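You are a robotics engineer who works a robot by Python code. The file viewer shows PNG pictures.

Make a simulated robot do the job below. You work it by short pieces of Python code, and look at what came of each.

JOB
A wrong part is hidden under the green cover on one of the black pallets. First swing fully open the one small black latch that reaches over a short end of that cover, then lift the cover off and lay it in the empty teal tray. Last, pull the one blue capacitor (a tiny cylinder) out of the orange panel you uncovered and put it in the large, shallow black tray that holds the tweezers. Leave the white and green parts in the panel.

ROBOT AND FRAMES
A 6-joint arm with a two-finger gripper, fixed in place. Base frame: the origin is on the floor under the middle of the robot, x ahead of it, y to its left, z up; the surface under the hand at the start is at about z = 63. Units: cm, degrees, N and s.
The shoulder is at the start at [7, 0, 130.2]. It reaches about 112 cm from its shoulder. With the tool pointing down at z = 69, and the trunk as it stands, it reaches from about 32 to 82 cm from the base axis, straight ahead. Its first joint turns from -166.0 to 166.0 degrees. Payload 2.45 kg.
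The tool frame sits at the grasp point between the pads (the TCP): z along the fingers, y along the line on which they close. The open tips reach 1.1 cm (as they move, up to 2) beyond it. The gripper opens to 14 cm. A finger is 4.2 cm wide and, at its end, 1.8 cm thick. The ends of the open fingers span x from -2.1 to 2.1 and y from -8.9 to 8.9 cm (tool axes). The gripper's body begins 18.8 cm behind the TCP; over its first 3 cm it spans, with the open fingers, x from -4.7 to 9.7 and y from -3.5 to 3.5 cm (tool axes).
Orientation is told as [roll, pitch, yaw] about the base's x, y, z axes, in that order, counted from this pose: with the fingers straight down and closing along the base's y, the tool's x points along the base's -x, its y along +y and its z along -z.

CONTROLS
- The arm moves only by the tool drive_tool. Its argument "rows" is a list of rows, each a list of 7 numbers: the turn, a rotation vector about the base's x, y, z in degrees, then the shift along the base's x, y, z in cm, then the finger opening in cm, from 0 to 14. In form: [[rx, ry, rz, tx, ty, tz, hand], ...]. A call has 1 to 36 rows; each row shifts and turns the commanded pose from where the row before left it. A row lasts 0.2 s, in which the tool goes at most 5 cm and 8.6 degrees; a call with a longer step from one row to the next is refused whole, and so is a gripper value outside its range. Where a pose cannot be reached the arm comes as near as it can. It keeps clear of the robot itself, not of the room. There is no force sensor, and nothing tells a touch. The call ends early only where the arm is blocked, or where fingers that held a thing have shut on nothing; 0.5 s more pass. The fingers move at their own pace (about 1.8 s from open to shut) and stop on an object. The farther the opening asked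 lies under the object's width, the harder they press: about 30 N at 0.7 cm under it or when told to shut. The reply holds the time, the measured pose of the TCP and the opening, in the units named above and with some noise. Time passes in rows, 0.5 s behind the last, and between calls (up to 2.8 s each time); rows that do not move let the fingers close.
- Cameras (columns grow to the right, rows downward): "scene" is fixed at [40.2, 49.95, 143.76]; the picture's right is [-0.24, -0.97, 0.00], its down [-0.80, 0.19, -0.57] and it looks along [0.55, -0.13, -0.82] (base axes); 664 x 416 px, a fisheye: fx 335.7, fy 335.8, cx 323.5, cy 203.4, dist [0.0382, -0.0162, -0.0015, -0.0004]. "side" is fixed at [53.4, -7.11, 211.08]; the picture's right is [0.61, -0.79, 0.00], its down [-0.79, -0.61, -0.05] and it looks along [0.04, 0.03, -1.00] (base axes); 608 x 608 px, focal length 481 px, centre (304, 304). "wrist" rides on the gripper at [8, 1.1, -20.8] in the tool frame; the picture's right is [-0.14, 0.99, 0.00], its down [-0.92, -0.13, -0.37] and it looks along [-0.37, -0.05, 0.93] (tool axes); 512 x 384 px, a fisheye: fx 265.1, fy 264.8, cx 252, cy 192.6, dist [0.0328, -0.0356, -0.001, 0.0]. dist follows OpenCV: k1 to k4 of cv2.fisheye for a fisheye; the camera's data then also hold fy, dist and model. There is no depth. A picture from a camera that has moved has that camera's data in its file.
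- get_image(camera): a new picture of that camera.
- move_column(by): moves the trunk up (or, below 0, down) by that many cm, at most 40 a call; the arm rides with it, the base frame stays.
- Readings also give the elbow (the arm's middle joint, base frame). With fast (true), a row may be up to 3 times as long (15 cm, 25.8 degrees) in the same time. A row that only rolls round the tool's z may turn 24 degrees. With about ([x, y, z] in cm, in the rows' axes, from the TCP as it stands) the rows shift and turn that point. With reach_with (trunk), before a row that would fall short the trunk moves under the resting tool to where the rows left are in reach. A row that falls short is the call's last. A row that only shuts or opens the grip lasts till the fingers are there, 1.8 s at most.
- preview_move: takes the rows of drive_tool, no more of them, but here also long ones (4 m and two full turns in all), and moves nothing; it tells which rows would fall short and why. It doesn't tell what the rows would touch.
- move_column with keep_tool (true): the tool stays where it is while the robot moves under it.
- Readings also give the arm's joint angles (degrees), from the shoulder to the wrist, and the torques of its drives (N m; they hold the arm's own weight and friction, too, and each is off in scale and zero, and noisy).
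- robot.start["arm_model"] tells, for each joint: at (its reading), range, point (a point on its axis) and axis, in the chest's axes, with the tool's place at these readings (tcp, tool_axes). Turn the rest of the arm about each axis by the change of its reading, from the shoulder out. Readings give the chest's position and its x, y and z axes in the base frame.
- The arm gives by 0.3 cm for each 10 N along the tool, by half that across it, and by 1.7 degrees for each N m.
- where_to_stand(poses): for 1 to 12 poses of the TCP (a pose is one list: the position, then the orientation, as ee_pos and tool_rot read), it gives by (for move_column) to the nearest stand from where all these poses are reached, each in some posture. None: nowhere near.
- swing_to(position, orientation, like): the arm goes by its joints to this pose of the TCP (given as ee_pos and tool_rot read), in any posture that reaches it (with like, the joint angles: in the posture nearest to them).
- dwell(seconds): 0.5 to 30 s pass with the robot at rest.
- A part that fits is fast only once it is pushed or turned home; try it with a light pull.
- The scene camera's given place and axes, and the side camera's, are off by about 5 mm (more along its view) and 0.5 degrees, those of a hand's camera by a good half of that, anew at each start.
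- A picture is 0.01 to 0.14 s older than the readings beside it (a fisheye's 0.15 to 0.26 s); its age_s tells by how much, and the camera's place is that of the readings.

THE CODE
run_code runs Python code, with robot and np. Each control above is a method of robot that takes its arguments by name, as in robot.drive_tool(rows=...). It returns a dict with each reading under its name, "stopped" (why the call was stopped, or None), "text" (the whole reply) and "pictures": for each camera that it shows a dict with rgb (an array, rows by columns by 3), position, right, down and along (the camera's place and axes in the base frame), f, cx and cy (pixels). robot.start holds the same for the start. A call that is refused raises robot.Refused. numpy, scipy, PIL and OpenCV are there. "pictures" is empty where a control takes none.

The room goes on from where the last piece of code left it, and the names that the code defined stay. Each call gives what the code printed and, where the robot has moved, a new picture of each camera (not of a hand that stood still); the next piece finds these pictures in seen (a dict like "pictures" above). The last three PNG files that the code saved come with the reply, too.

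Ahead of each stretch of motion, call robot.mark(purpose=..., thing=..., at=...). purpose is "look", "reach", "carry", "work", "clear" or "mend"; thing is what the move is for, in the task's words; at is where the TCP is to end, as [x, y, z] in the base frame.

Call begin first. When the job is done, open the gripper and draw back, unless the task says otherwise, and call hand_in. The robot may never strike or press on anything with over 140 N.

Request:
begin()

```text
The code runs in /workdir/runs/start0.
time: 0.0
ee_pos: [33.58, 31.18, 108.9]
tool_rot: [0.0, -0.1, 0.0]
grip_width: 14.01
joint angles: [-49.7, 15.2, 0.0, 128.2, 0.0, 36.6, 49.7]
joint torques: [0.5, -15.12, 0.42, -8.52, -0.08, -0.03, -0.05]
elbow: [16.51, 11.53, 169.13]
trunk travel left (down, up): [-11.2, 11.8]
chest position: [3.94, -0.04, 130.13]
chest axes: [[1.0, -0.0002, 0.0], [0.0002, 1.0, 0.0], [0.0, 0.0, 1.0]]
at 0 s; pictures: scene, wrist, side
```

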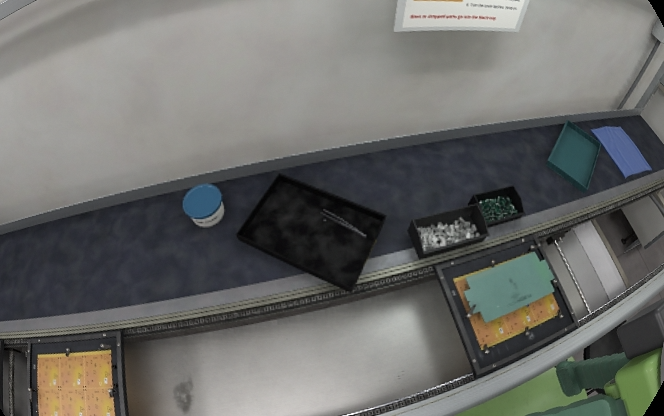

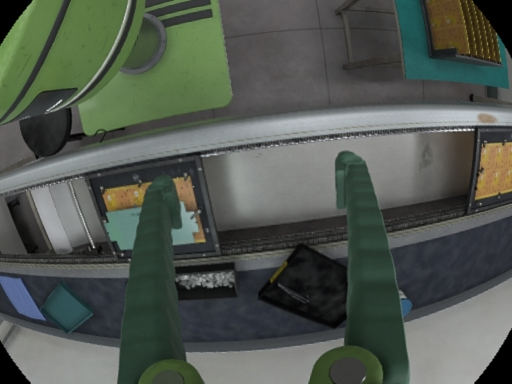

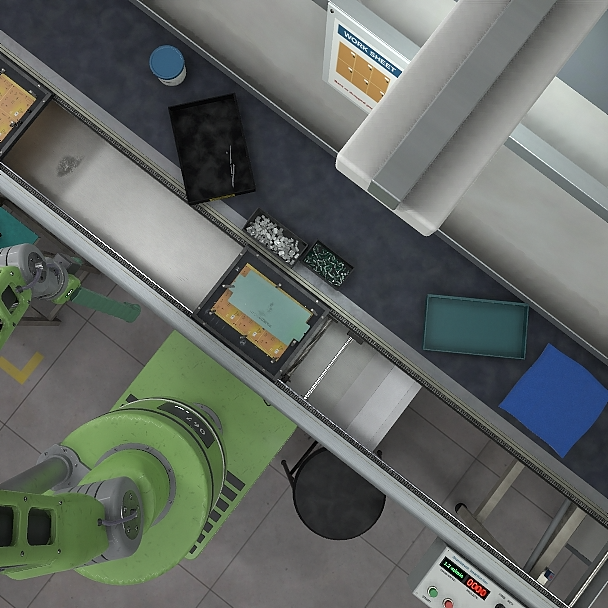

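```python
import cv2, json
from PIL import Image
S=robot.start
print({k:v for k,v in S.items() if k not in('pictures',)})
P=S['pictures']
for k,v in P.items():
    print(k,{a:b for a,b in v.items() if a!='rgb'})
def crop(p,x0,y0,x1,y1,s,name,gam=1.0):
    im=p['rgb'][y0:y1,x0:x1]
    im=(255*(im/255.)**gam).astype(np.uint8)
    Image.fromarray(cv2.resize(im,None,fx=s,fy=s,interpolation=cv2.INTER_CUBIC)).save(name)
crop(P['side'],185,235,345,395,6,'a.png',0.7)
crop(P['scene'],425,225,595,385,6,'b.png',0.7)
crop(P['wrist'],80,145,230,270,6,'c.png',0.7)
```

```text
{'stopped': None, 'text': 'time: 0.0\nee_pos: [33.58, 31.18, 108.9]\ntool_rot: [0.0, -0.1, 0.0]\ngrip_width: 14.01\njoint angles: [-49.7, 15.2, 0.0, 128.2, 0.0, 36.6, 49.7]\njoint torques: [0.5, -15.12, 0.42, -8.52, -0.08, -0.03, -0.05]\nelbow: [16.51, 11.53, 169.13]\ntrunk travel left (down, up): [-11.2, 11.8]\nchest position: [3.94, -0.04, 130.13]\nchest axes: [[1.0, -0.0002, 0.0], [0.0002, 1.0, 0.0], [0.0, 0.0, 1.0]]', 'time': 0.0, 'ee_pos': [33.58, 31.18, 108.9], 'tool_rot': [0.0, -0.1, 0.0], 'grip_width': 14.01, 'joint angles': [-49.7, 15.2, 0.0, 128.2, 0.0, 36.6, 49.7], 'joint torques': [0.5, -15.12, 0.42, -8.52, -0.08, -0.03, -0.05], 'elbow': [16.51, 11.53, 169.13], 'trunk travel left (down, up)': [-11.2, 11.8], 'chest position': [3.94, -0.04, 130.13], 'chest axes': [[1.0, -0.0002, 0.0], [0.0002, 1.0, 0.0], [0.0, 0.0, 1.0]], 'arm_model': {'at': [-49.71, 15.25, 0.0, 128.16, 0.0, 36.6, 49.71], 'range': [[-164.0, 164.0], [-84.0, 118.0], [0.0, 0.0], [2.0, 147.0], [-164.0, 164.0], [-115.0, 115.0], [-172.0, 172.0]], 'point': [[3.0, 0.0, -17.5], [3.0, 0.0, 0.0], [5.12, 2.5, 12.04], [12.57, 11.29, 39.08], [19.39, 19.33, 31.6], [29.46, 31.21, 10.64], [29.46, 31.21, 3.64]], 'axis': [[0.0, 0.0, -1.0], [-0.7628, 0.6467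, 0.0], [0.0, 0.0, 0.0], [-0.7628, 0.6467, 0.0], [0.3855, 0.4547, -0.8029], [-0.7628, 0.6467, 0.0], [0.0, 0.0, -1.0]], 'slides': [False, False, False, False, False, False, False], 'tcp': [29.46, 31.21, -21.36], 'tool_axes': [[-1.0, 0.0001, 0.0], [0.0001, 1.0, 0.0], [0.0, 0.0, -1.0]]}}
scene {'position': array([ 40.2 ,  49.95, 143.76]), 'right': array([-0.2359, -0.9718,  0.    ]), 'down': array([-0.7991,  0.194 , -0.569 ]), 'along': array([ 0.553 , -0.1342, -0.8223]), 'f': 335.7, 'cx': 323.5, 'cy': 203.4, 'fy': 335.8, 'dist': array([ 0.0382, -0.0162, -0.0015, -0.0004]), 'model': 'fisheye', 'age_s': 0.221}
wrist {'position': array([ 25.5 ,  32.33, 129.67]), 'right': array([1.380e-01, 9.905e-01, 5.000e-04]), 'down': array([ 0.9205, -0.1284,  0.369 ]), 'along': array([ 0.3655, -0.0505, -0.9294]), 'f': 265.1, 'cx': 252.0, 'cy': 192.6, 'fy': 264.8, 'dist': array([ 0.0328, -0.0356, -0.001 ,  0.    ]), 'model': 'fisheye', 'age_s': 0.185}
side {'position': array([ 53.4 ,  -7.11, 211.08]), 'right': array([ 0.611 , -0.7917,  0.    ]), 'down': array([-0.7905, -0.6101, -0.054 ]), 'along': array([ 0.0427,  0.033 , -0.9985]), 'f': 481.3, 'cx': 304.0, 'cy': 304.0, 'age_s': 0.094}
at 0 s; pictures: a.png, b.png, c.png
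```

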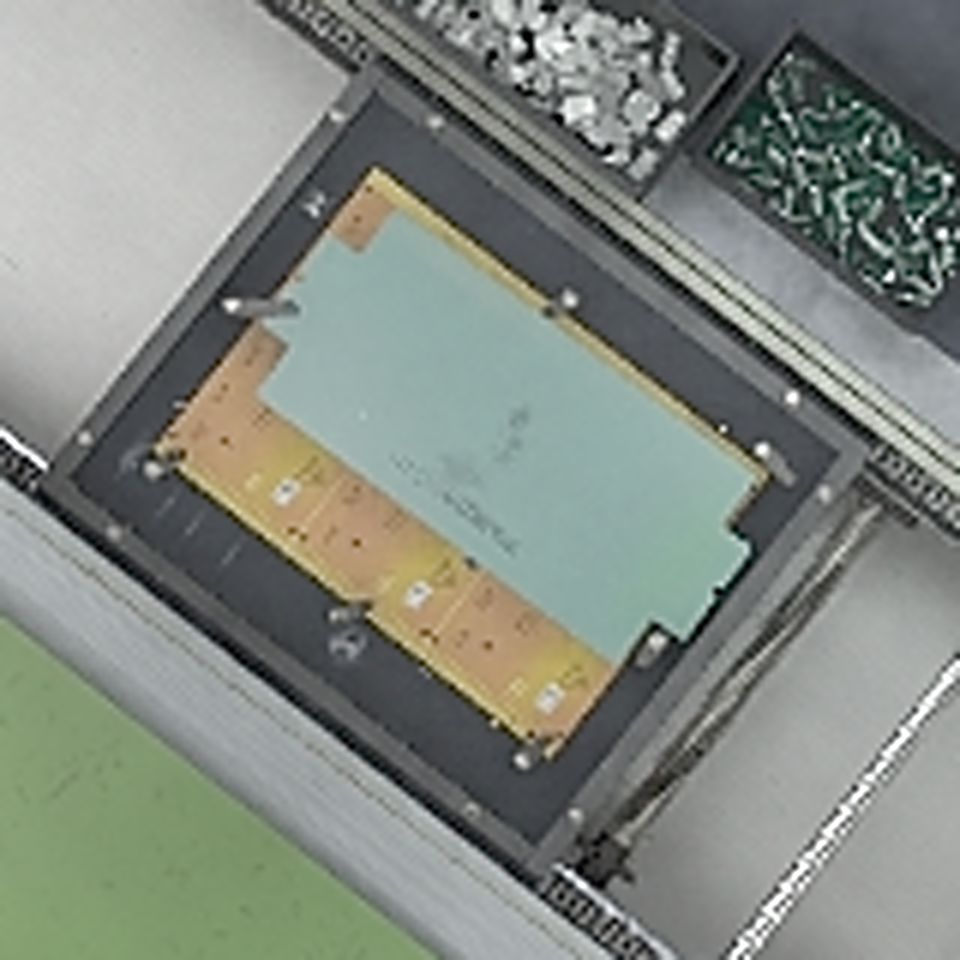

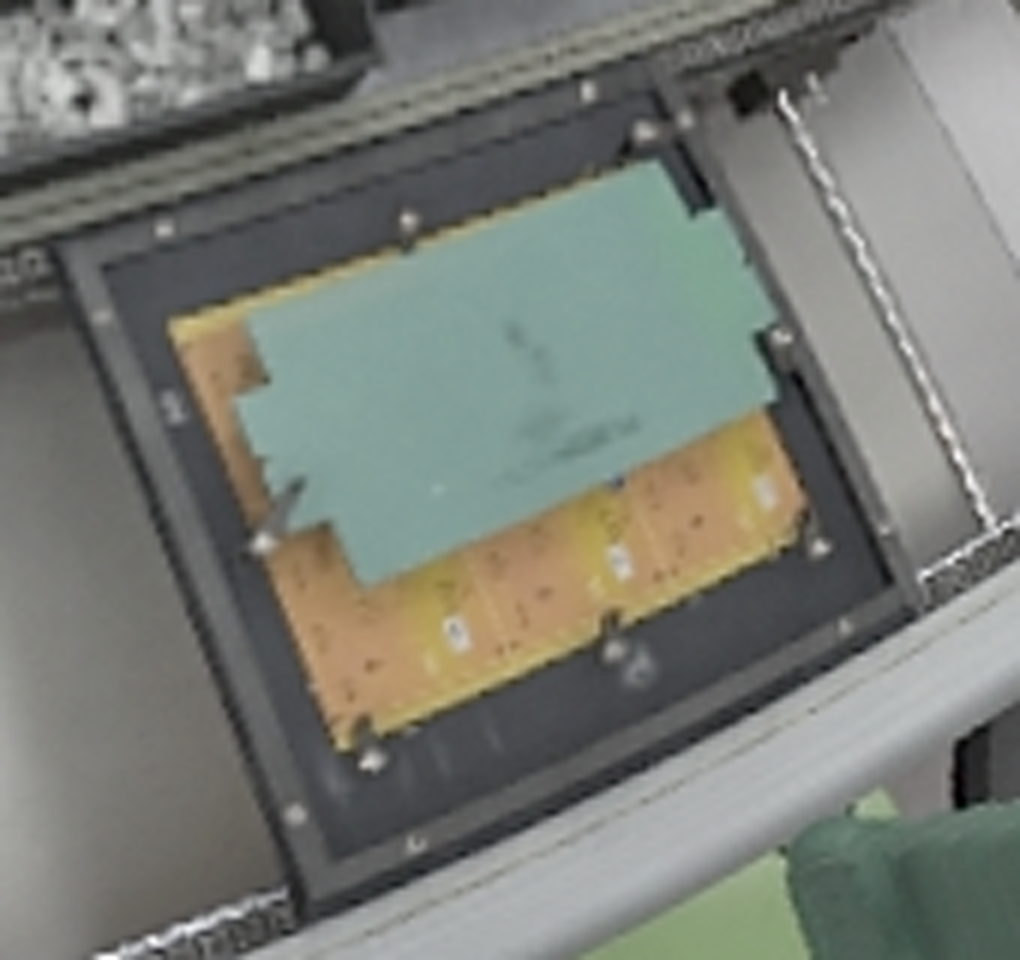

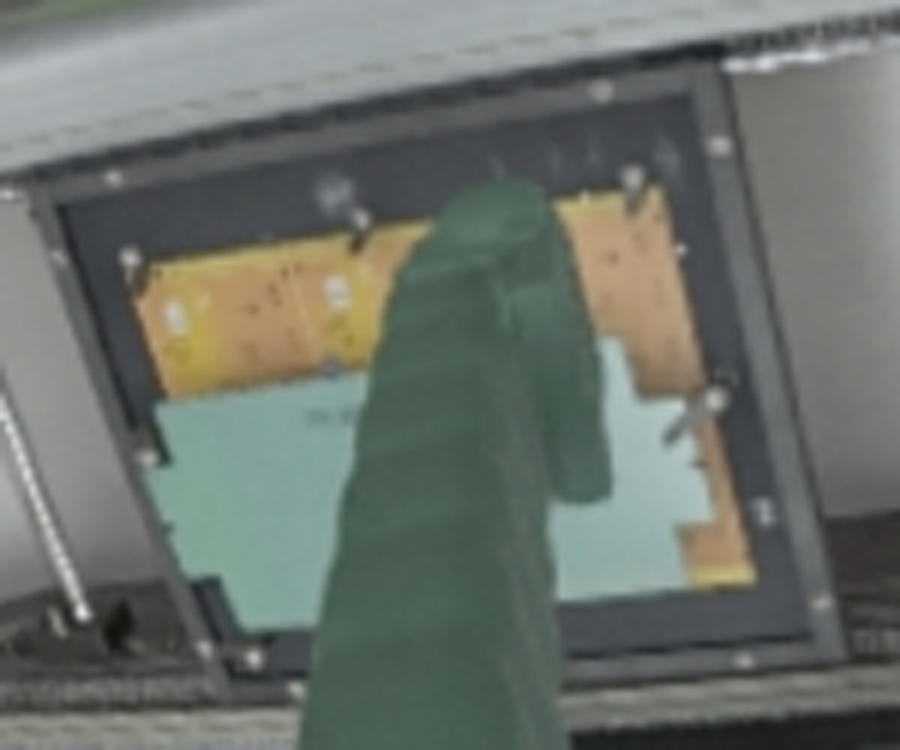

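```python
def ray(p,u,v):
    if p.get('model')=='fisheye':
        K=np.array([[p['f'],0,p['cx']],[0,p['fy'],p['cy']],[0,0,1]])
        xy=cv2.fisheye.undistortPoints(np.array([[[u,v]]],float),K,np.array(p['dist'],float))[0,0]
    else:
        xy=[(u-p['cx'])/p['f'],(v-p['cy'])/p['f']]
    d=xy[0]*np.array(p['right'])+xy[1]*np.array(p['down'])+np.array(p['along'])
    return np.array(p['position'],float),d/np.linalg.norm(d)
def proj(p,X):
    X=np.atleast_2d(np.array(X,float))-p['position']
    c=np.stack([X@p['right'],X@p['down'],X@p['along']],1)
    if p.get('model')=='fisheye':
        r=np.hypot(c[:,0],c[:,1]); th=np.arctan2(r,c[:,2]); k=p['dist']
        td=th*(1+k[0]*th**2+k[1]*th**4+k[2]*th**6+k[3]*th**8)
        return np.stack([p['f']*td*c[:,0]/np.maximum(r,1e-9)+p['cx'],p['fy']*td*c[:,1]/np.maximum(r,1e-9)+p['cy']],1)
    return np.stack([p['f']*c[:,0]/c[:,2]+p['cx'],p['f']*c[:,1]/c[:,2]+p['cy']],1)
def onz(p,u,v,z):
    o,d=ray(p,u,v); return o+d*(z-o[2])/d[2]
def tri(obs):
    A=np.zeros((3,3));b=np.zeros(3);R=[]
    for p,u,v in obs:
        o,d=ray(p,u,v);M=np.eye(3)-np.outer(d,d);A+=M;b+=M@o;R.append((o,M))
    X=np.linalg.solve(A,b)
    return X,[round(float(np.linalg.norm(M@(X-o))),2) for o,M in R]
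def avg(cam,n=8):
    ims=[]
    for i in range(n):
        r=robot.get_image(camera=cam);p=r['pictures'][cam];ims.append(p)
    q=dict(p);q['rgbf']=np.mean([i['rgb'].astype(float) for i in ims],0);q['rgb']=q['rgbf'].round().astype(np.uint8)
    for k in('position','right','down','along'): q[k]=np.mean([i[k] for i in ims],0)
    return q
A0={c:avg(c,10) for c in('side','scene','wrist')}
def cs(x,y,x0,y0,s): return ((x+.5)/s-.5+x0,(y+.5)/s-.5+y0)
sd=lambda x,y:(P['side'],*cs(x,y,185,235,6))
sc=lambda x,y:(P['scene'],*cs(x,y,425,225,6))
wr=lambda x,y:(P['wrist'],*cs(x,y,80,145,6))
pts={'pivot':[sd(232,305),sc(263,543),wr(716,400)],
'tip':[sd(298,309),sc(302,480),wr(668,440)],
'p_nl':[sd(152,468),sc(371,761),wr(632,178)],
'p_nm':[sd(337,614),sc(612,650),wr(362,217)],
'p_nr':[sd(524,760),sc(819,547),wr(130,258)],
'p_r':[sd(656,639),sc(781,337),wr(146,457)],
'p_fr':[sd(763,450),sc(645,130),wr(254,657)],
'cov_nl':[sd(259,393),sc(368,587),wr(620,338)],
'cov_nr':[sd(614,668),sc(778,398),wr(156,403)],
'cov_fl':[sd(394,209),sc(245,314),wr(692,587)],
'cov_fr':[sd(755,484),sc(657,159),wr(242,632)],
'pan_fl':[sd(374,168),sc(168,322),wr(754,583)],
'white3':[sd(549,697),sc(765,491),wr(176,318)],
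'white2':[sd(417,595),sc(620,561),wr(337,292)],
'blue':[sd(471,563),sc(618,484),wr(332,369)],
'scr_nl':[sd(85,438),sc(296,814),wr(719,146)],
'scr_fl':[sd(337,117),sc(102,317),wr(821,602)],
}
for k,o in pts.items():
    X,e=tri(o);print(k,X.round(2),e, tri(o[:2])[0].round(2))
crop(A0['side'],320,10,420,130,8,'a.png',1)
crop(A0['scene'],385,0,535,40,7,'b.png',1)
crop(A0['side'],205,260,260,315,18,'c.png',0.7)
print(robot.get_image(camera='side')['text'])
```

```text
pivot [49.12 17.56 78.92] [0.6, 0.68, 0.88] [49.46 17.71 80.37]
tip [50.79 15.12 78.5 ] [0.62, 0.81, 0.98] [51.13 15.26 80.13]
p_nl [40.77 16.09 77.79] [0.65, 0.56, 0.87] [41.24 16.24 79.02]
p_nm [40.74  5.25 77.73] [0.56, 0.72, 0.96] [41.24  5.44 79.01]
p_nr [40.75 -5.62 77.79] [0.51, 0.79, 0.96] [41.21 -5.39 79.09]
p_r [48.81 -7.15 79.18] [0.63, 0.9, 1.09] [49.23 -6.8  80.72]
p_fr [58.75 -5.8  79.03] [0.58, 0.98, 1.13] [59.01 -5.4  80.72]
cov_nl [46.52 14.22 78.35] [0.67, 0.73, 0.93] [46.91 14.33 79.84]
cov_nr [46.72 -6.34 78.38] [0.45, 0.88, 0.98] [47.1  -6.07 79.82]
cov_fl [57.26 14.49 78.35] [0.55, 0.84, 0.96] [57.47 14.65 80.01]
cov_fr [57.55 -6.31 78.46] [0.31, 0.92, 0.93] [57.77 -6.   79.9 ]
pan_fl [58.28 16.63 76.78] [0.57, 0.79, 0.94] [58.47 16.82 78.43]
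white3 [43.71 -4.77 77.16] [0.5, 0.82, 0.98] [44.15 -4.52 78.54]
white2 [43.68  2.92 77.07] [0.53, 0.76, 0.96] [44.13  3.13 78.41]
blue [46.47  1.87 77.5 ] [0.45, 0.72, 0.84] [46.81  2.04 78.77]
scr_nl [40.04 19.42 77.8 ] [0.58, 0.55, 0.82] [40.49 19.53 79.01]
scr_fl [59.07 19.33 77.4 ] [0.6, 0.75, 0.91] [59.23 19.5  79.06]
taken
at 0 s; pictures: a.png, b.png, c.png
```

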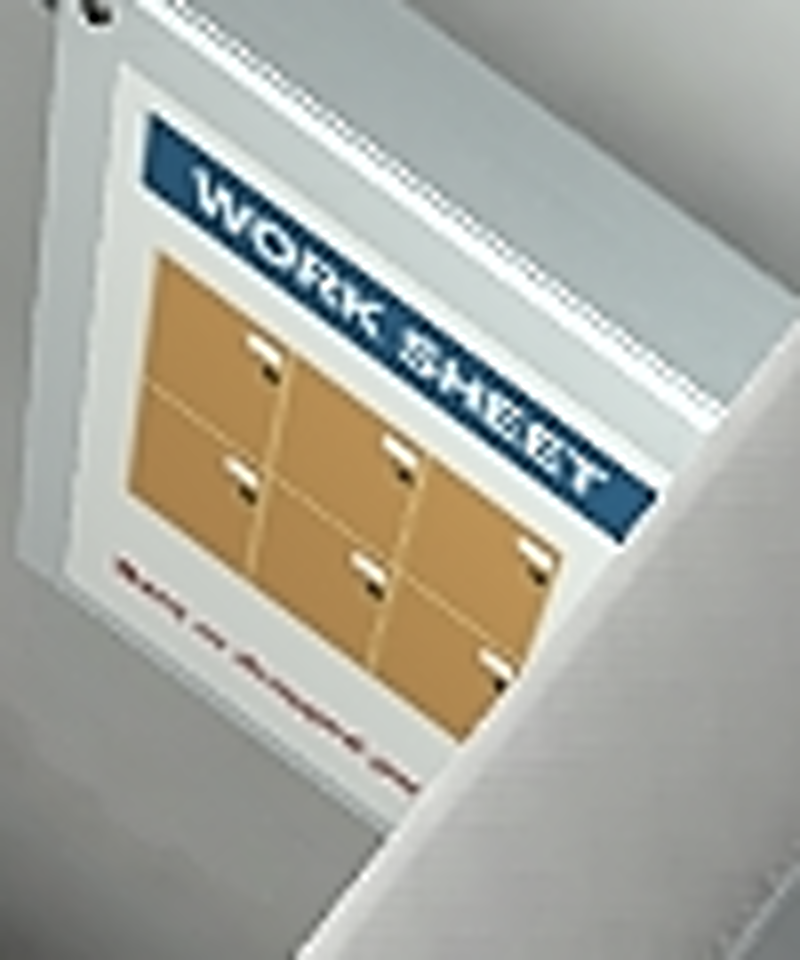

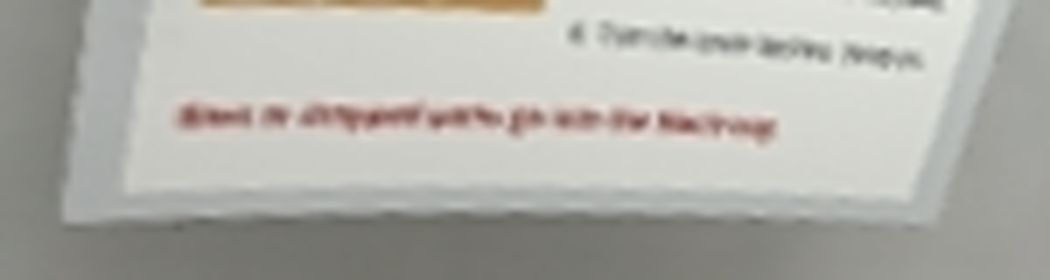

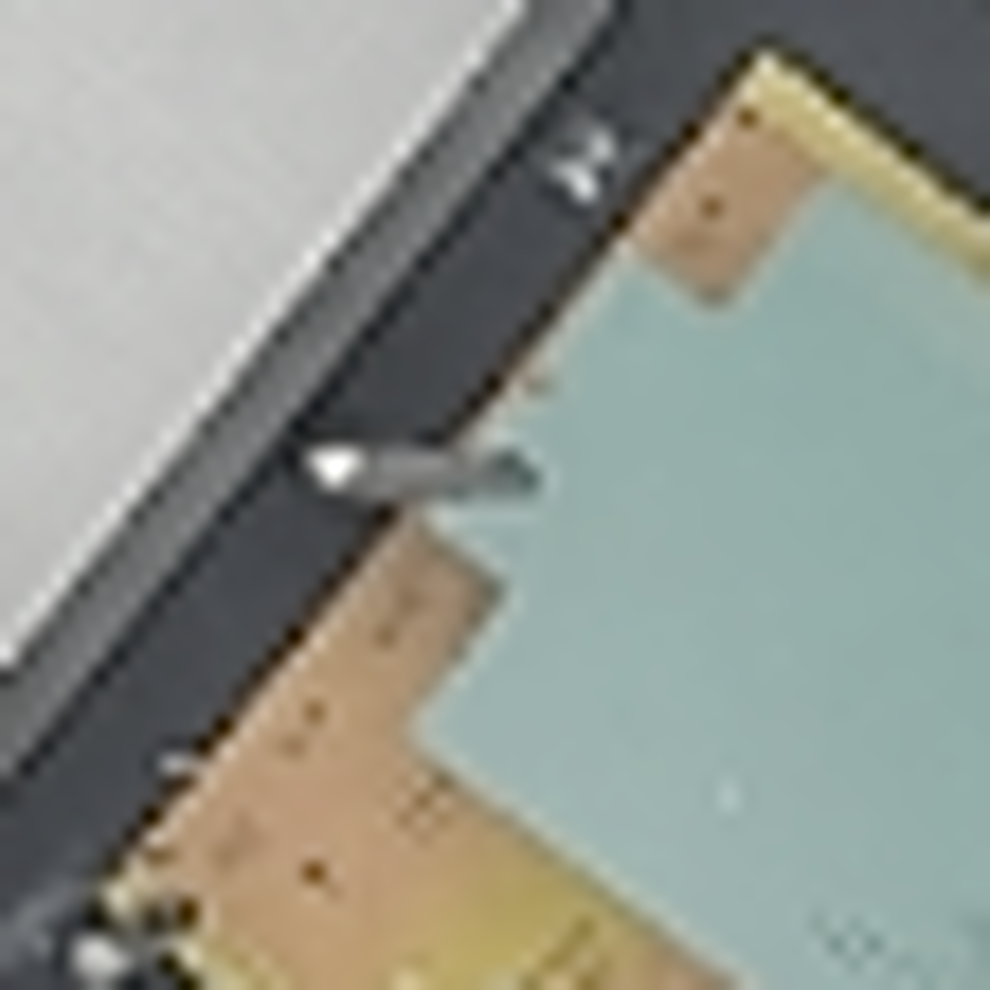

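```python
crop(A0['scene'],15,325,140,416,8,'a.png',0.6)
crop(A0['wrist'],462,120,512,220,10,'b.png',0.6)
crop(A0['side'],275,290,340,375,12,'c.png',0.6)
```

```text
at 0 s; pictures: a.png, b.png, c.png
```

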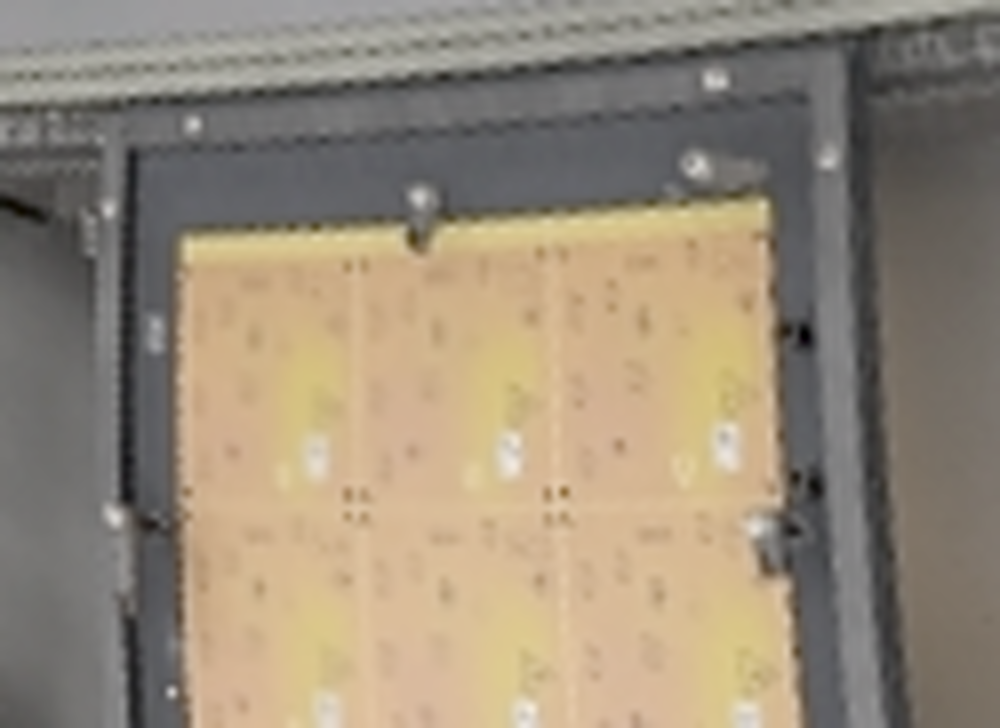

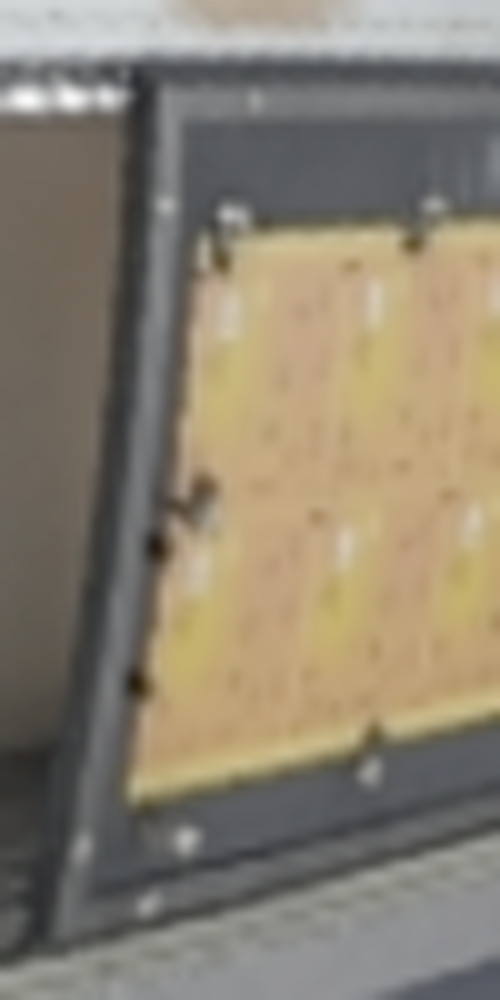

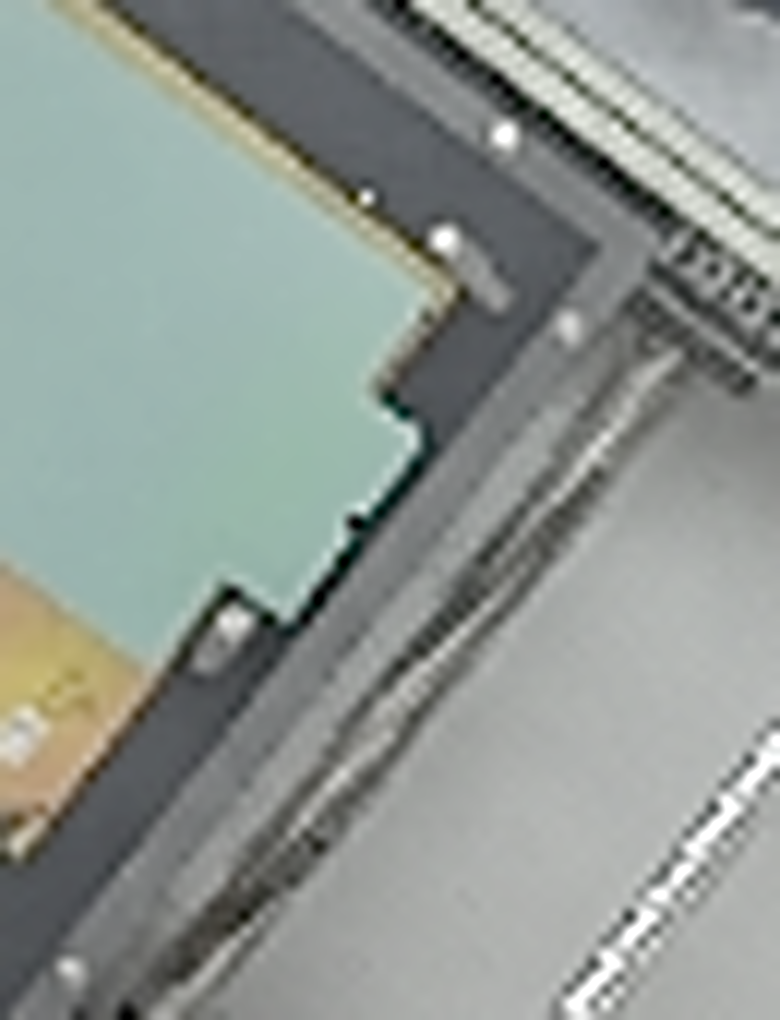

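```python
crop(A0['side'],410,275,550,375,7,'a.png',0.7)
crop(A0['scene'],535,110,625,200,11,'b.png',0.7)
crop(A0['side'],0,230,160,350,6,'c.png',0.7)
a=onz(P['scene'],*cs(115,517,15,325,8),80.3);b=onz(P['scene'],*cs(126,606,15,325,8),80.0);print(a,b,np.degrees(np.arctan2(*(b-a)[1::-1])))
```

```text
[ 49.21363913 115.79150055  80.3       ] [ 46.61749622 115.68987858  80.        ] -177.75839031717229
at 0 s; pictures: a.png, b.png, c.png
```

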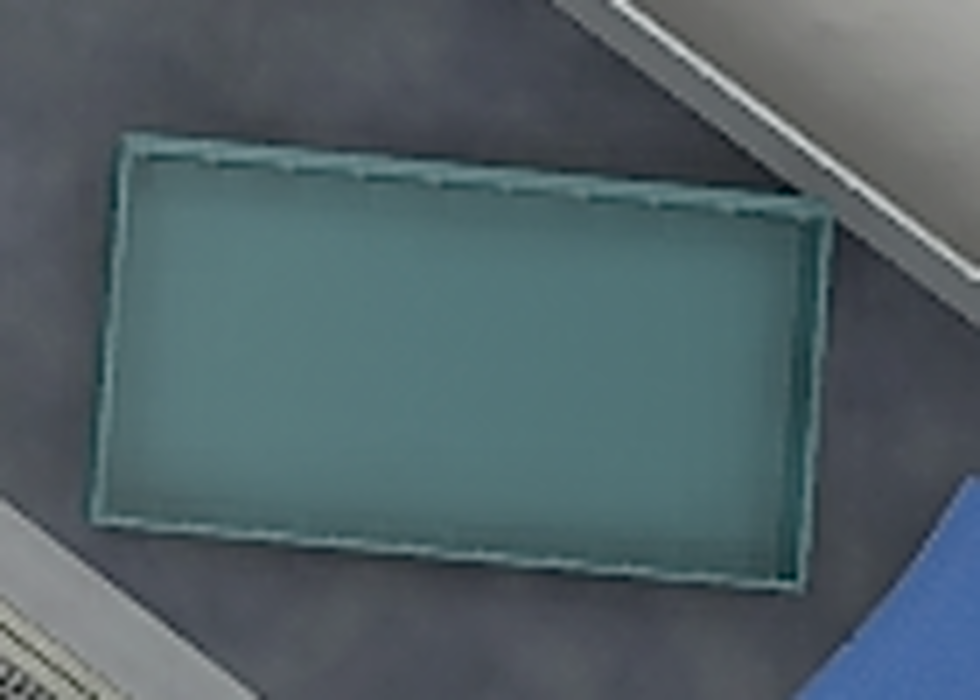

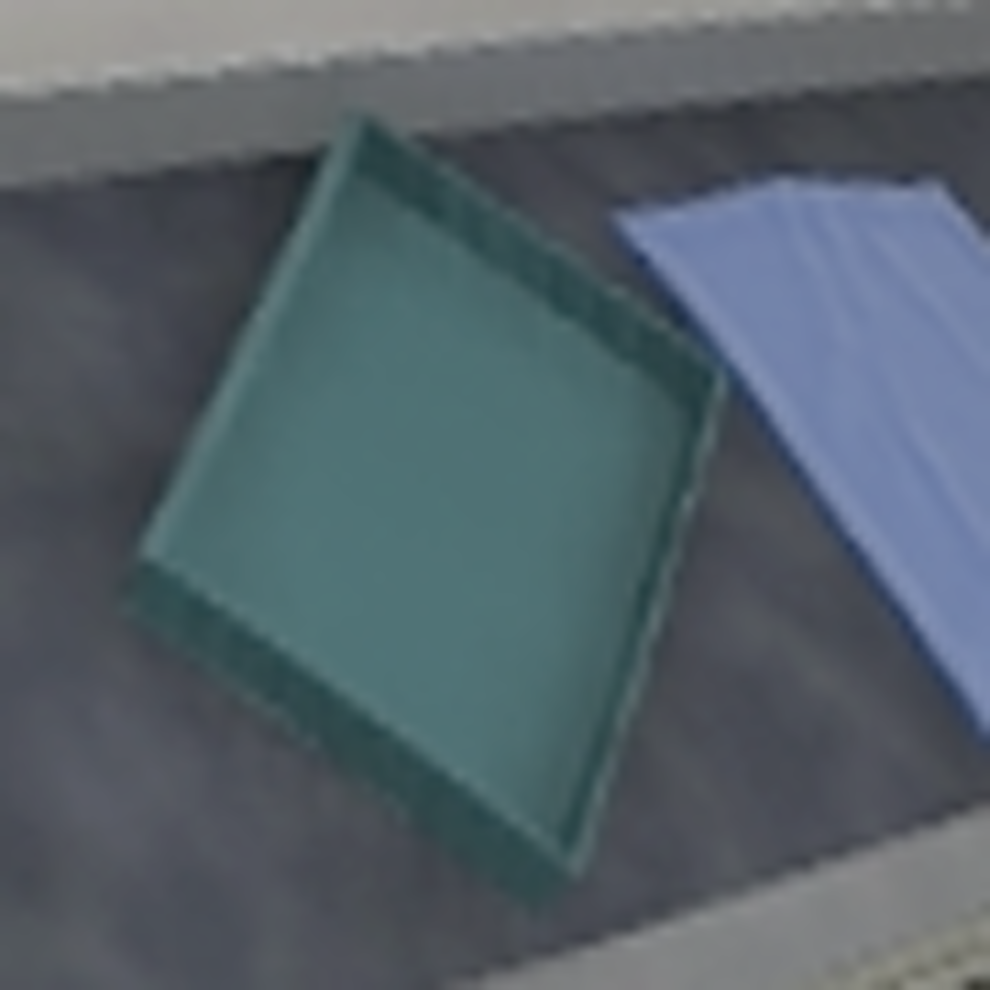

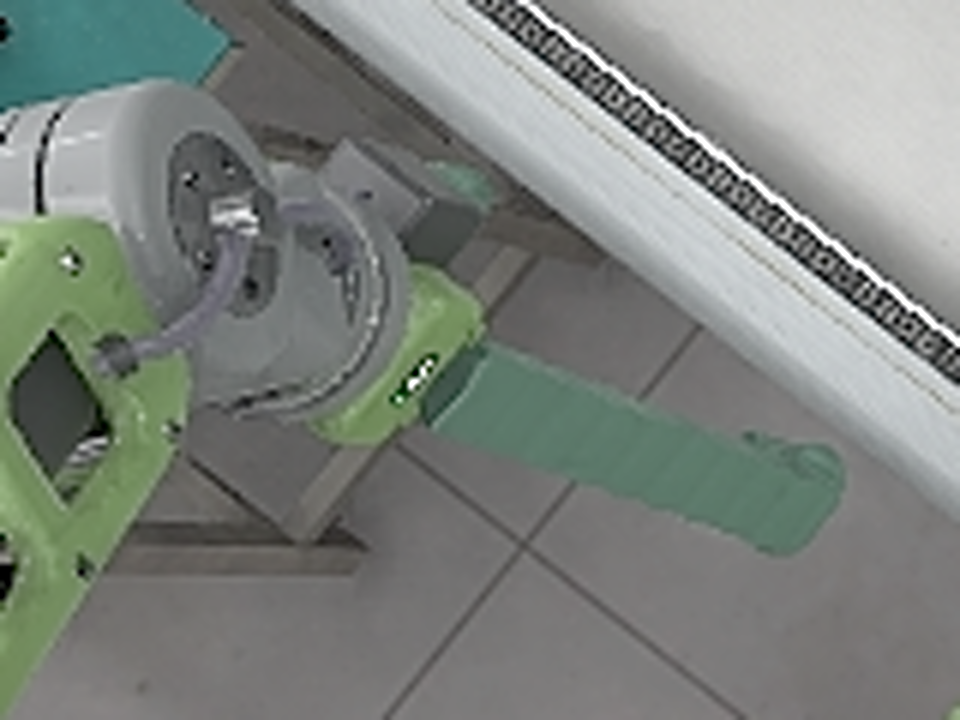

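```python
crop(A0['side'],150,80,280,220,7,'a.png',0.5)
crop(A0['scene'],225,165,395,300,6,'b.png',0.5)
crop(A0['wrist'],100,130,420,384,3,'c.png',0.7)
```

```text
at 0 s; pictures: a.png, b.png, c.png
```

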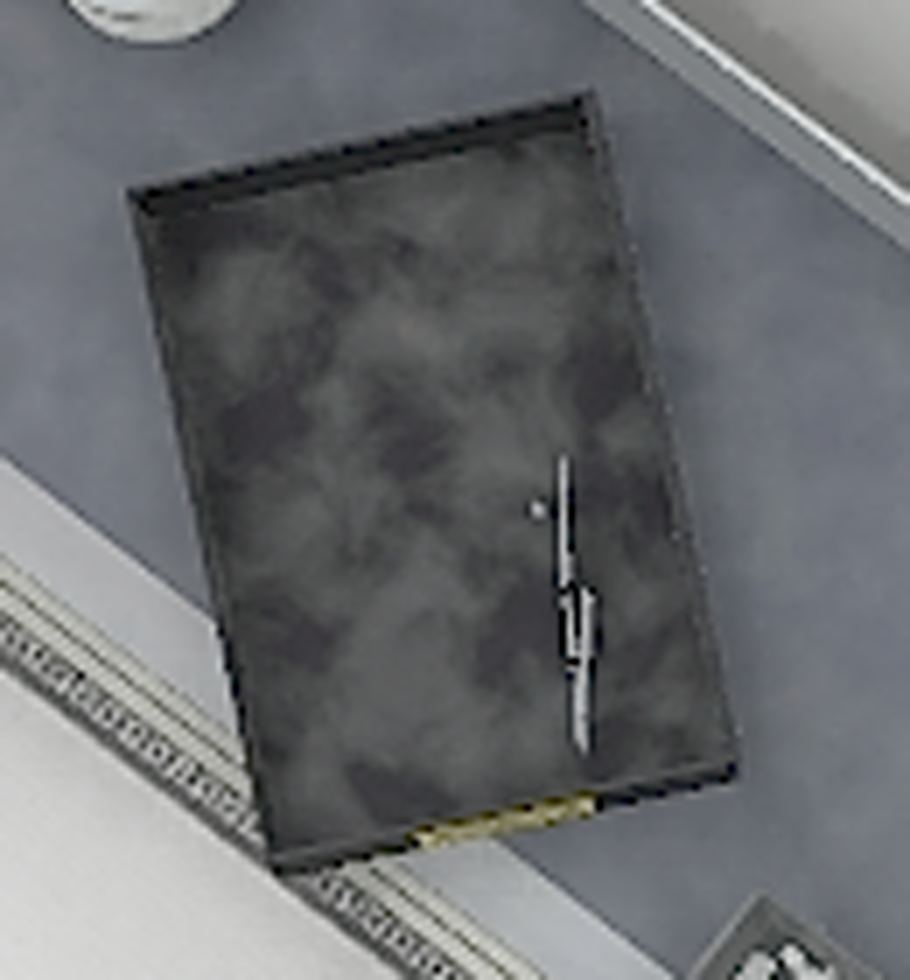

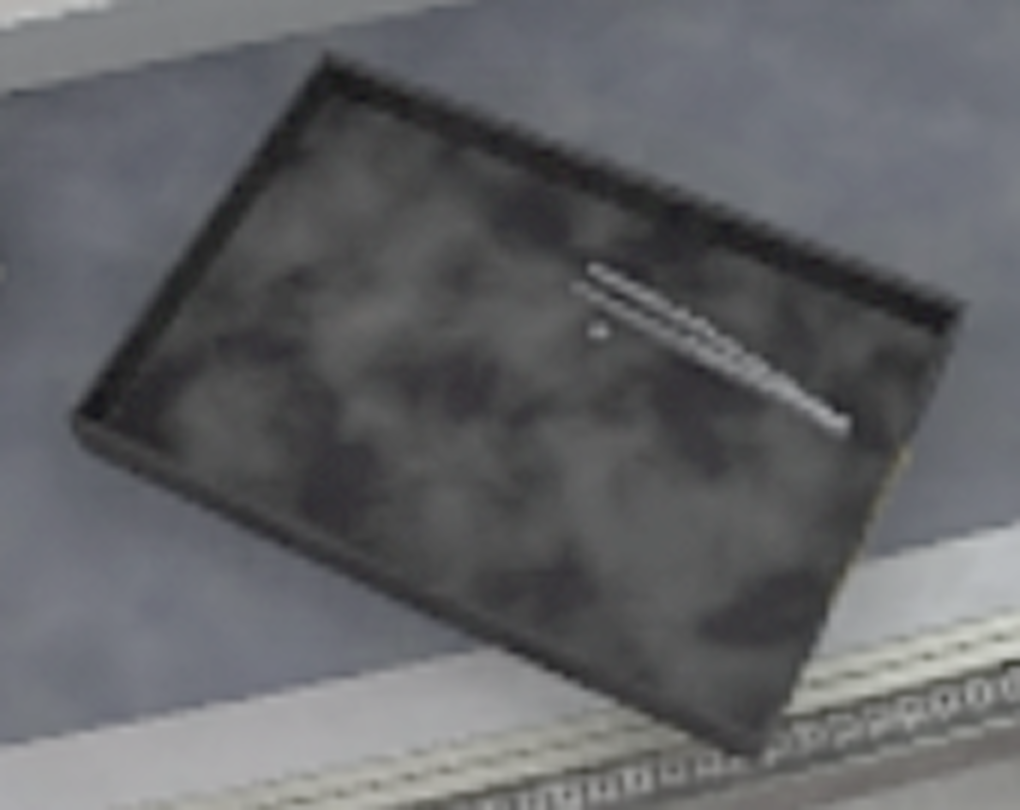

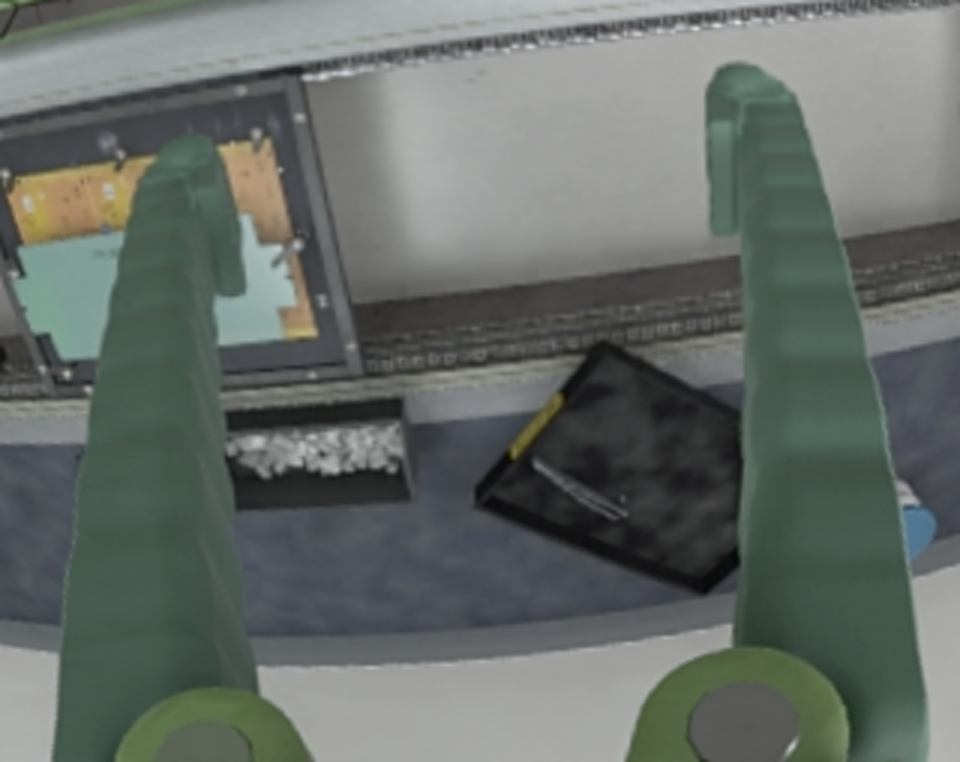

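```python
from scipy.spatial.transform import Rotation as Rot
sdT=lambda x,y:(P['side'],*cs(x,y,410,275,7)); scT=lambda x,y:(P['scene'],*cs(x,y,535,110,11))
teal=[tri([sdT(*a),scT(*b)]) for a,b in [((127,138),(145,553)),((829,206),(360,117)),((801,587),(724,376)),((96,518),(576,876))]]
for t in teal: print(t[0].round(1),t[1])
sdB=lambda x,y:(P['side'],*cs(x,y,150,80,7)); scB=lambda x,y:(P['scene'],*cs(x,y,225,165,6))
blk=[tri([sdB(*a),scB(*b)]) for a,b in [((127,190),(72,420)),((594,92),(327,52)),((738,760),(968,303)),((270,858),(760,752))]]
for t in blk: print(t[0].round(1),t[1])
for i in range(4):
    r=robot.get_image(camera='wrist');print(r.keys(),r['pictures']['wrist']['position'],r['pictures']['wrist']['along'])
print(robot.preview_move(rows=[[0,0,125,16.6,-15.1,-27.5,3],[0,0,-125,-3,1.5,0,3],[0,0,90,5,-13,0,13],[0,0,33,25,-48,10,11],[0,0,0,0,0,-10,11]])['text'])
print(robot.where_to_stand(poses=[[50,16,81,0,0,125],[52,4,80,0,0,90],[82,-44,80,0,0,123],[75,42,82,0,0,90]]))
```

```text
[ 81.4 -27.6  81.8] [0.05, 0.05]
[ 95.7 -50.4  82.2] [0.05, 0.05]
[ 83.3 -58.1  82.2] [0.06, 0.06]
[ 68.9 -35.5  81.7] [0.1, 0.1]
[79.1 60.3 81. ] [0.23, 0.23]
[93.5 48.2 81.2] [0.04, 0.04]
[75.8 27.1 81.5] [0.08, 0.08]
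[61.4 39.3 80.6] [0.31, 0.31]
dict_keys(['stopped', 'text', 'taken', 'pictures']) [ 25.5   32.33 129.67] [ 0.3655 -0.0505 -0.9294]
dict_keys(['stopped', 'text', 'taken', 'pictures']) [ 25.5   32.33 129.67] [ 0.3655 -0.0505 -0.9294]
dict_keys(['stopped', 'text', 'taken', 'pictures']) [ 25.5   32.33 129.67] [ 0.3655 -0.0505 -0.9294]
dict_keys(['stopped', 'text', 'taken', 'pictures']) [ 25.5   32.33 129.67] [ 0.3655 -0.0505 -0.9294]
would fall short: row 4, 5 (row 4: the arm is stretched; short by 2.7 cm and 2.0 degrees; no clear posture reaches the last pose from here; it does with the tool turned by [-6.0, -29.0, 0.0] degrees about the base axes; with reach_with the robot looks for a place from which the rows are in reach)
{'stopped': None, 'text': 'by: None', 'by': None, 'pictures': {}}
at 0 s; pictures: scene, wrist, side
```

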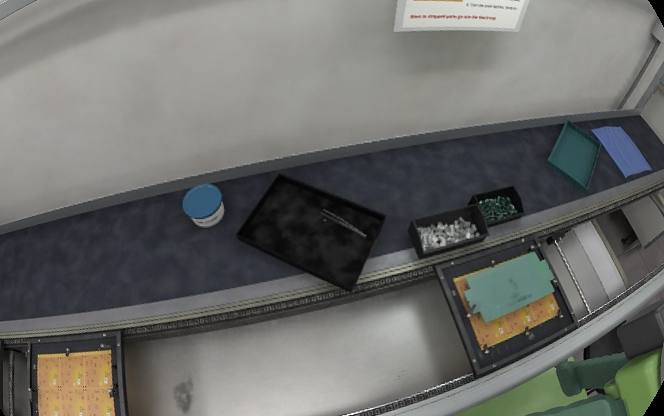

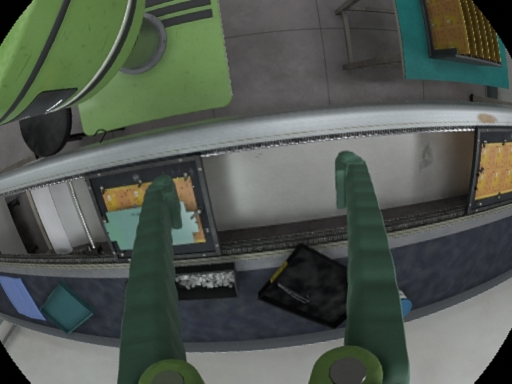

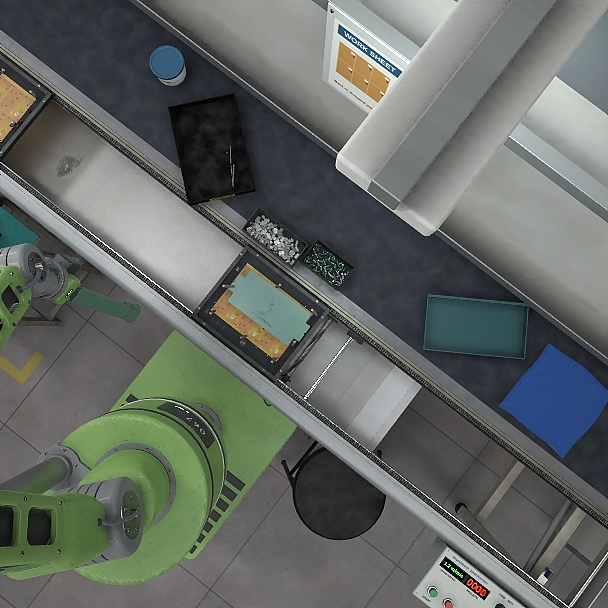

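```python
R0=np.diag([-1.,1,-1])
cmd={'p':np.array([33.5,31.2,108.85]),'R':Rot.identity(),'g':14.0}
LOG=[]
def eul(r,p,y): return Rot.from_euler('xyz',[r,p,y],degrees=True)
def rows_from(poses):
    rows=[];p=cmd['p'].copy();R=cmd['R']
    for (q,Q,g) in poses:
        rows.append([*(Q*R.inv()).as_rotvec(degrees=True),*(np.array(q)-p),float(g)]);p=np.array(q,float);R=Q
    return [[float(x) for x in r] for r in rows]
def run(poses,**kw):
    rows=rows_from(poses)
    r=robot.drive_tool(rows=rows,**kw)
    cmd['p']=np.array(poses[-1][0],float);cmd['R']=poses[-1][1];cmd['g']=poses[-1][2]
    LOG.append((dict(cmd),r));print(r['text']);print('cmd',cmd['p'].round(2),cmd['R'].as_euler('xyz',degrees=True).round(1),'stopped',r['stopped'])
    return r
def ease(n): 
    t=np.arange(1,n+1)/n; return 0.5*t+0.5*(3*t**2-2*t**3)
def line(p1,R1,g1,n,start=None):
    p0,Ra,g0=start if start else (cmd['p'],cmd['R'],cmd['g'])
    p0=np.array(p0,float);rv=(R1*Ra.inv()).as_rotvec()
    return [(p0+(np.array(p1)-p0)*s,Rot.from_rotvec(rv*s)*Ra,g0+(g1-g0)*s) for s in ease(n)]
V=[]
def snap(r,n=6,cams=('wrist','scene','side')):
    d={c:avg(c,n) for c in cams};d['r']=r;d['cmd']=dict(cmd);V.append(d);return d
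A0['r']=S;A0['cmd']=dict(cmd);V.append(A0)
robot.mark(purpose='reach',thing='small black latch',at=[50.2,16.0,87])
r=run(line([47,18.8,94],eul(0,0,90),9,14))
d=snap(r)
crop(d['wrist'],0,0,512,384,2,'a.png',0.7)
```

```text
time: 3.9
ee_pos: [46.96, 18.77, 93.86]
tool_rot: [-0.2, 0.1, 89.8]
grip_width: 8.91
joint angles: [-25.2, 36.7, 0.0, 124.9, -0.3, 18.2, -64.4]
joint torques: [0.33, -20.95, 0.06, -6.24, 0.05, -0.01, -0.14]
elbow: [32.46, 11.9, 161.04]
joints allow a turn about the tool's z of: [230.0, -110.0]
trunk travel left (down, up): [-11.2, 11.8]
chest position: [3.95, -0.05, 130.13]
chest axes: [[1.0, 0.0, -0.0001], [0.0, 1.0, 0.0001], [0.0001, -0.0001, 1.0]]
cmd [47.  18.8 94. ] [ 0.  0. 90.] stopped None
at 4 s; pictures: scene, wrist, side, a.png
```

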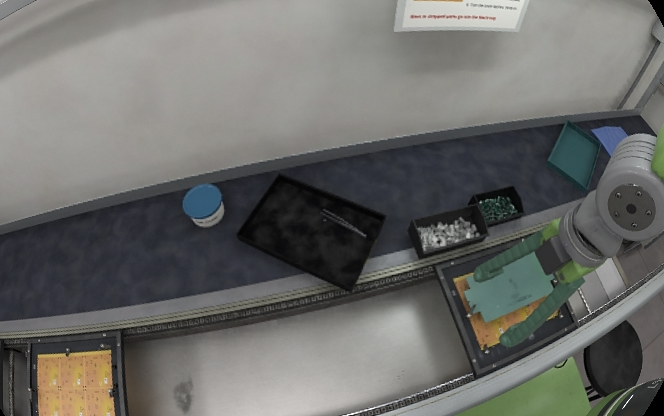

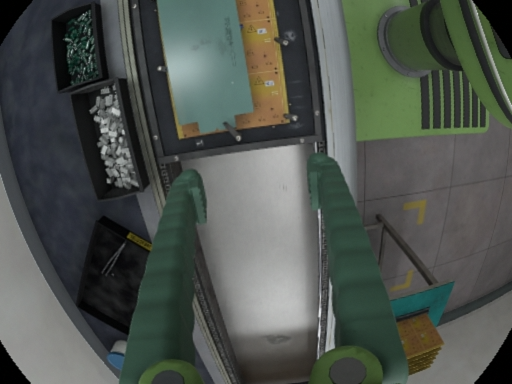

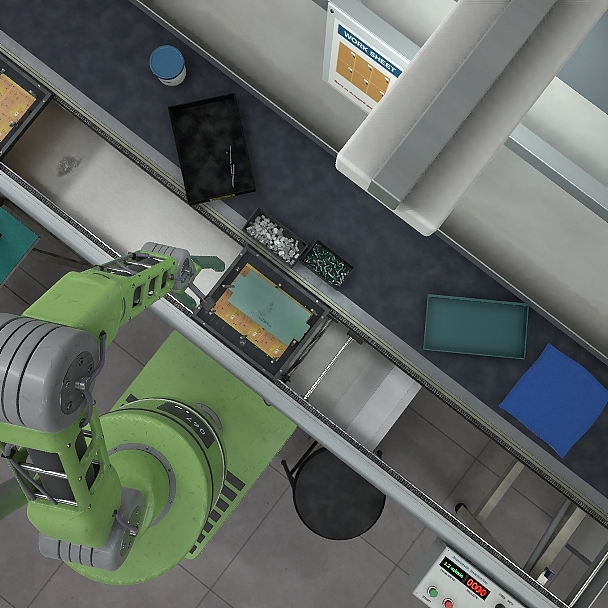

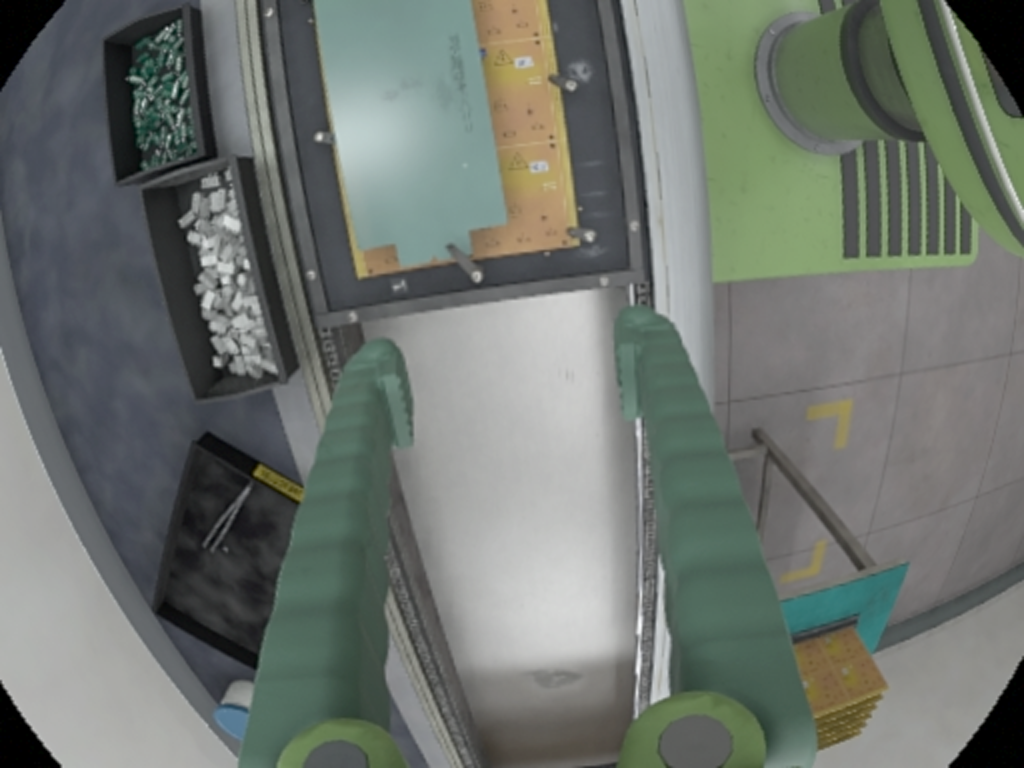

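```python
crop(V[1]['wrist'],125,0,335,175,5,'a.png',0.7)
crop(V[1]['wrist'],195,100,265,155,14,'b.png',0.7)
crop(V[1]['scene'],455,215,605,365,7,'c.png',0.7)
```

```text
at 4 s; pictures: a.png, b.png, c.png
```

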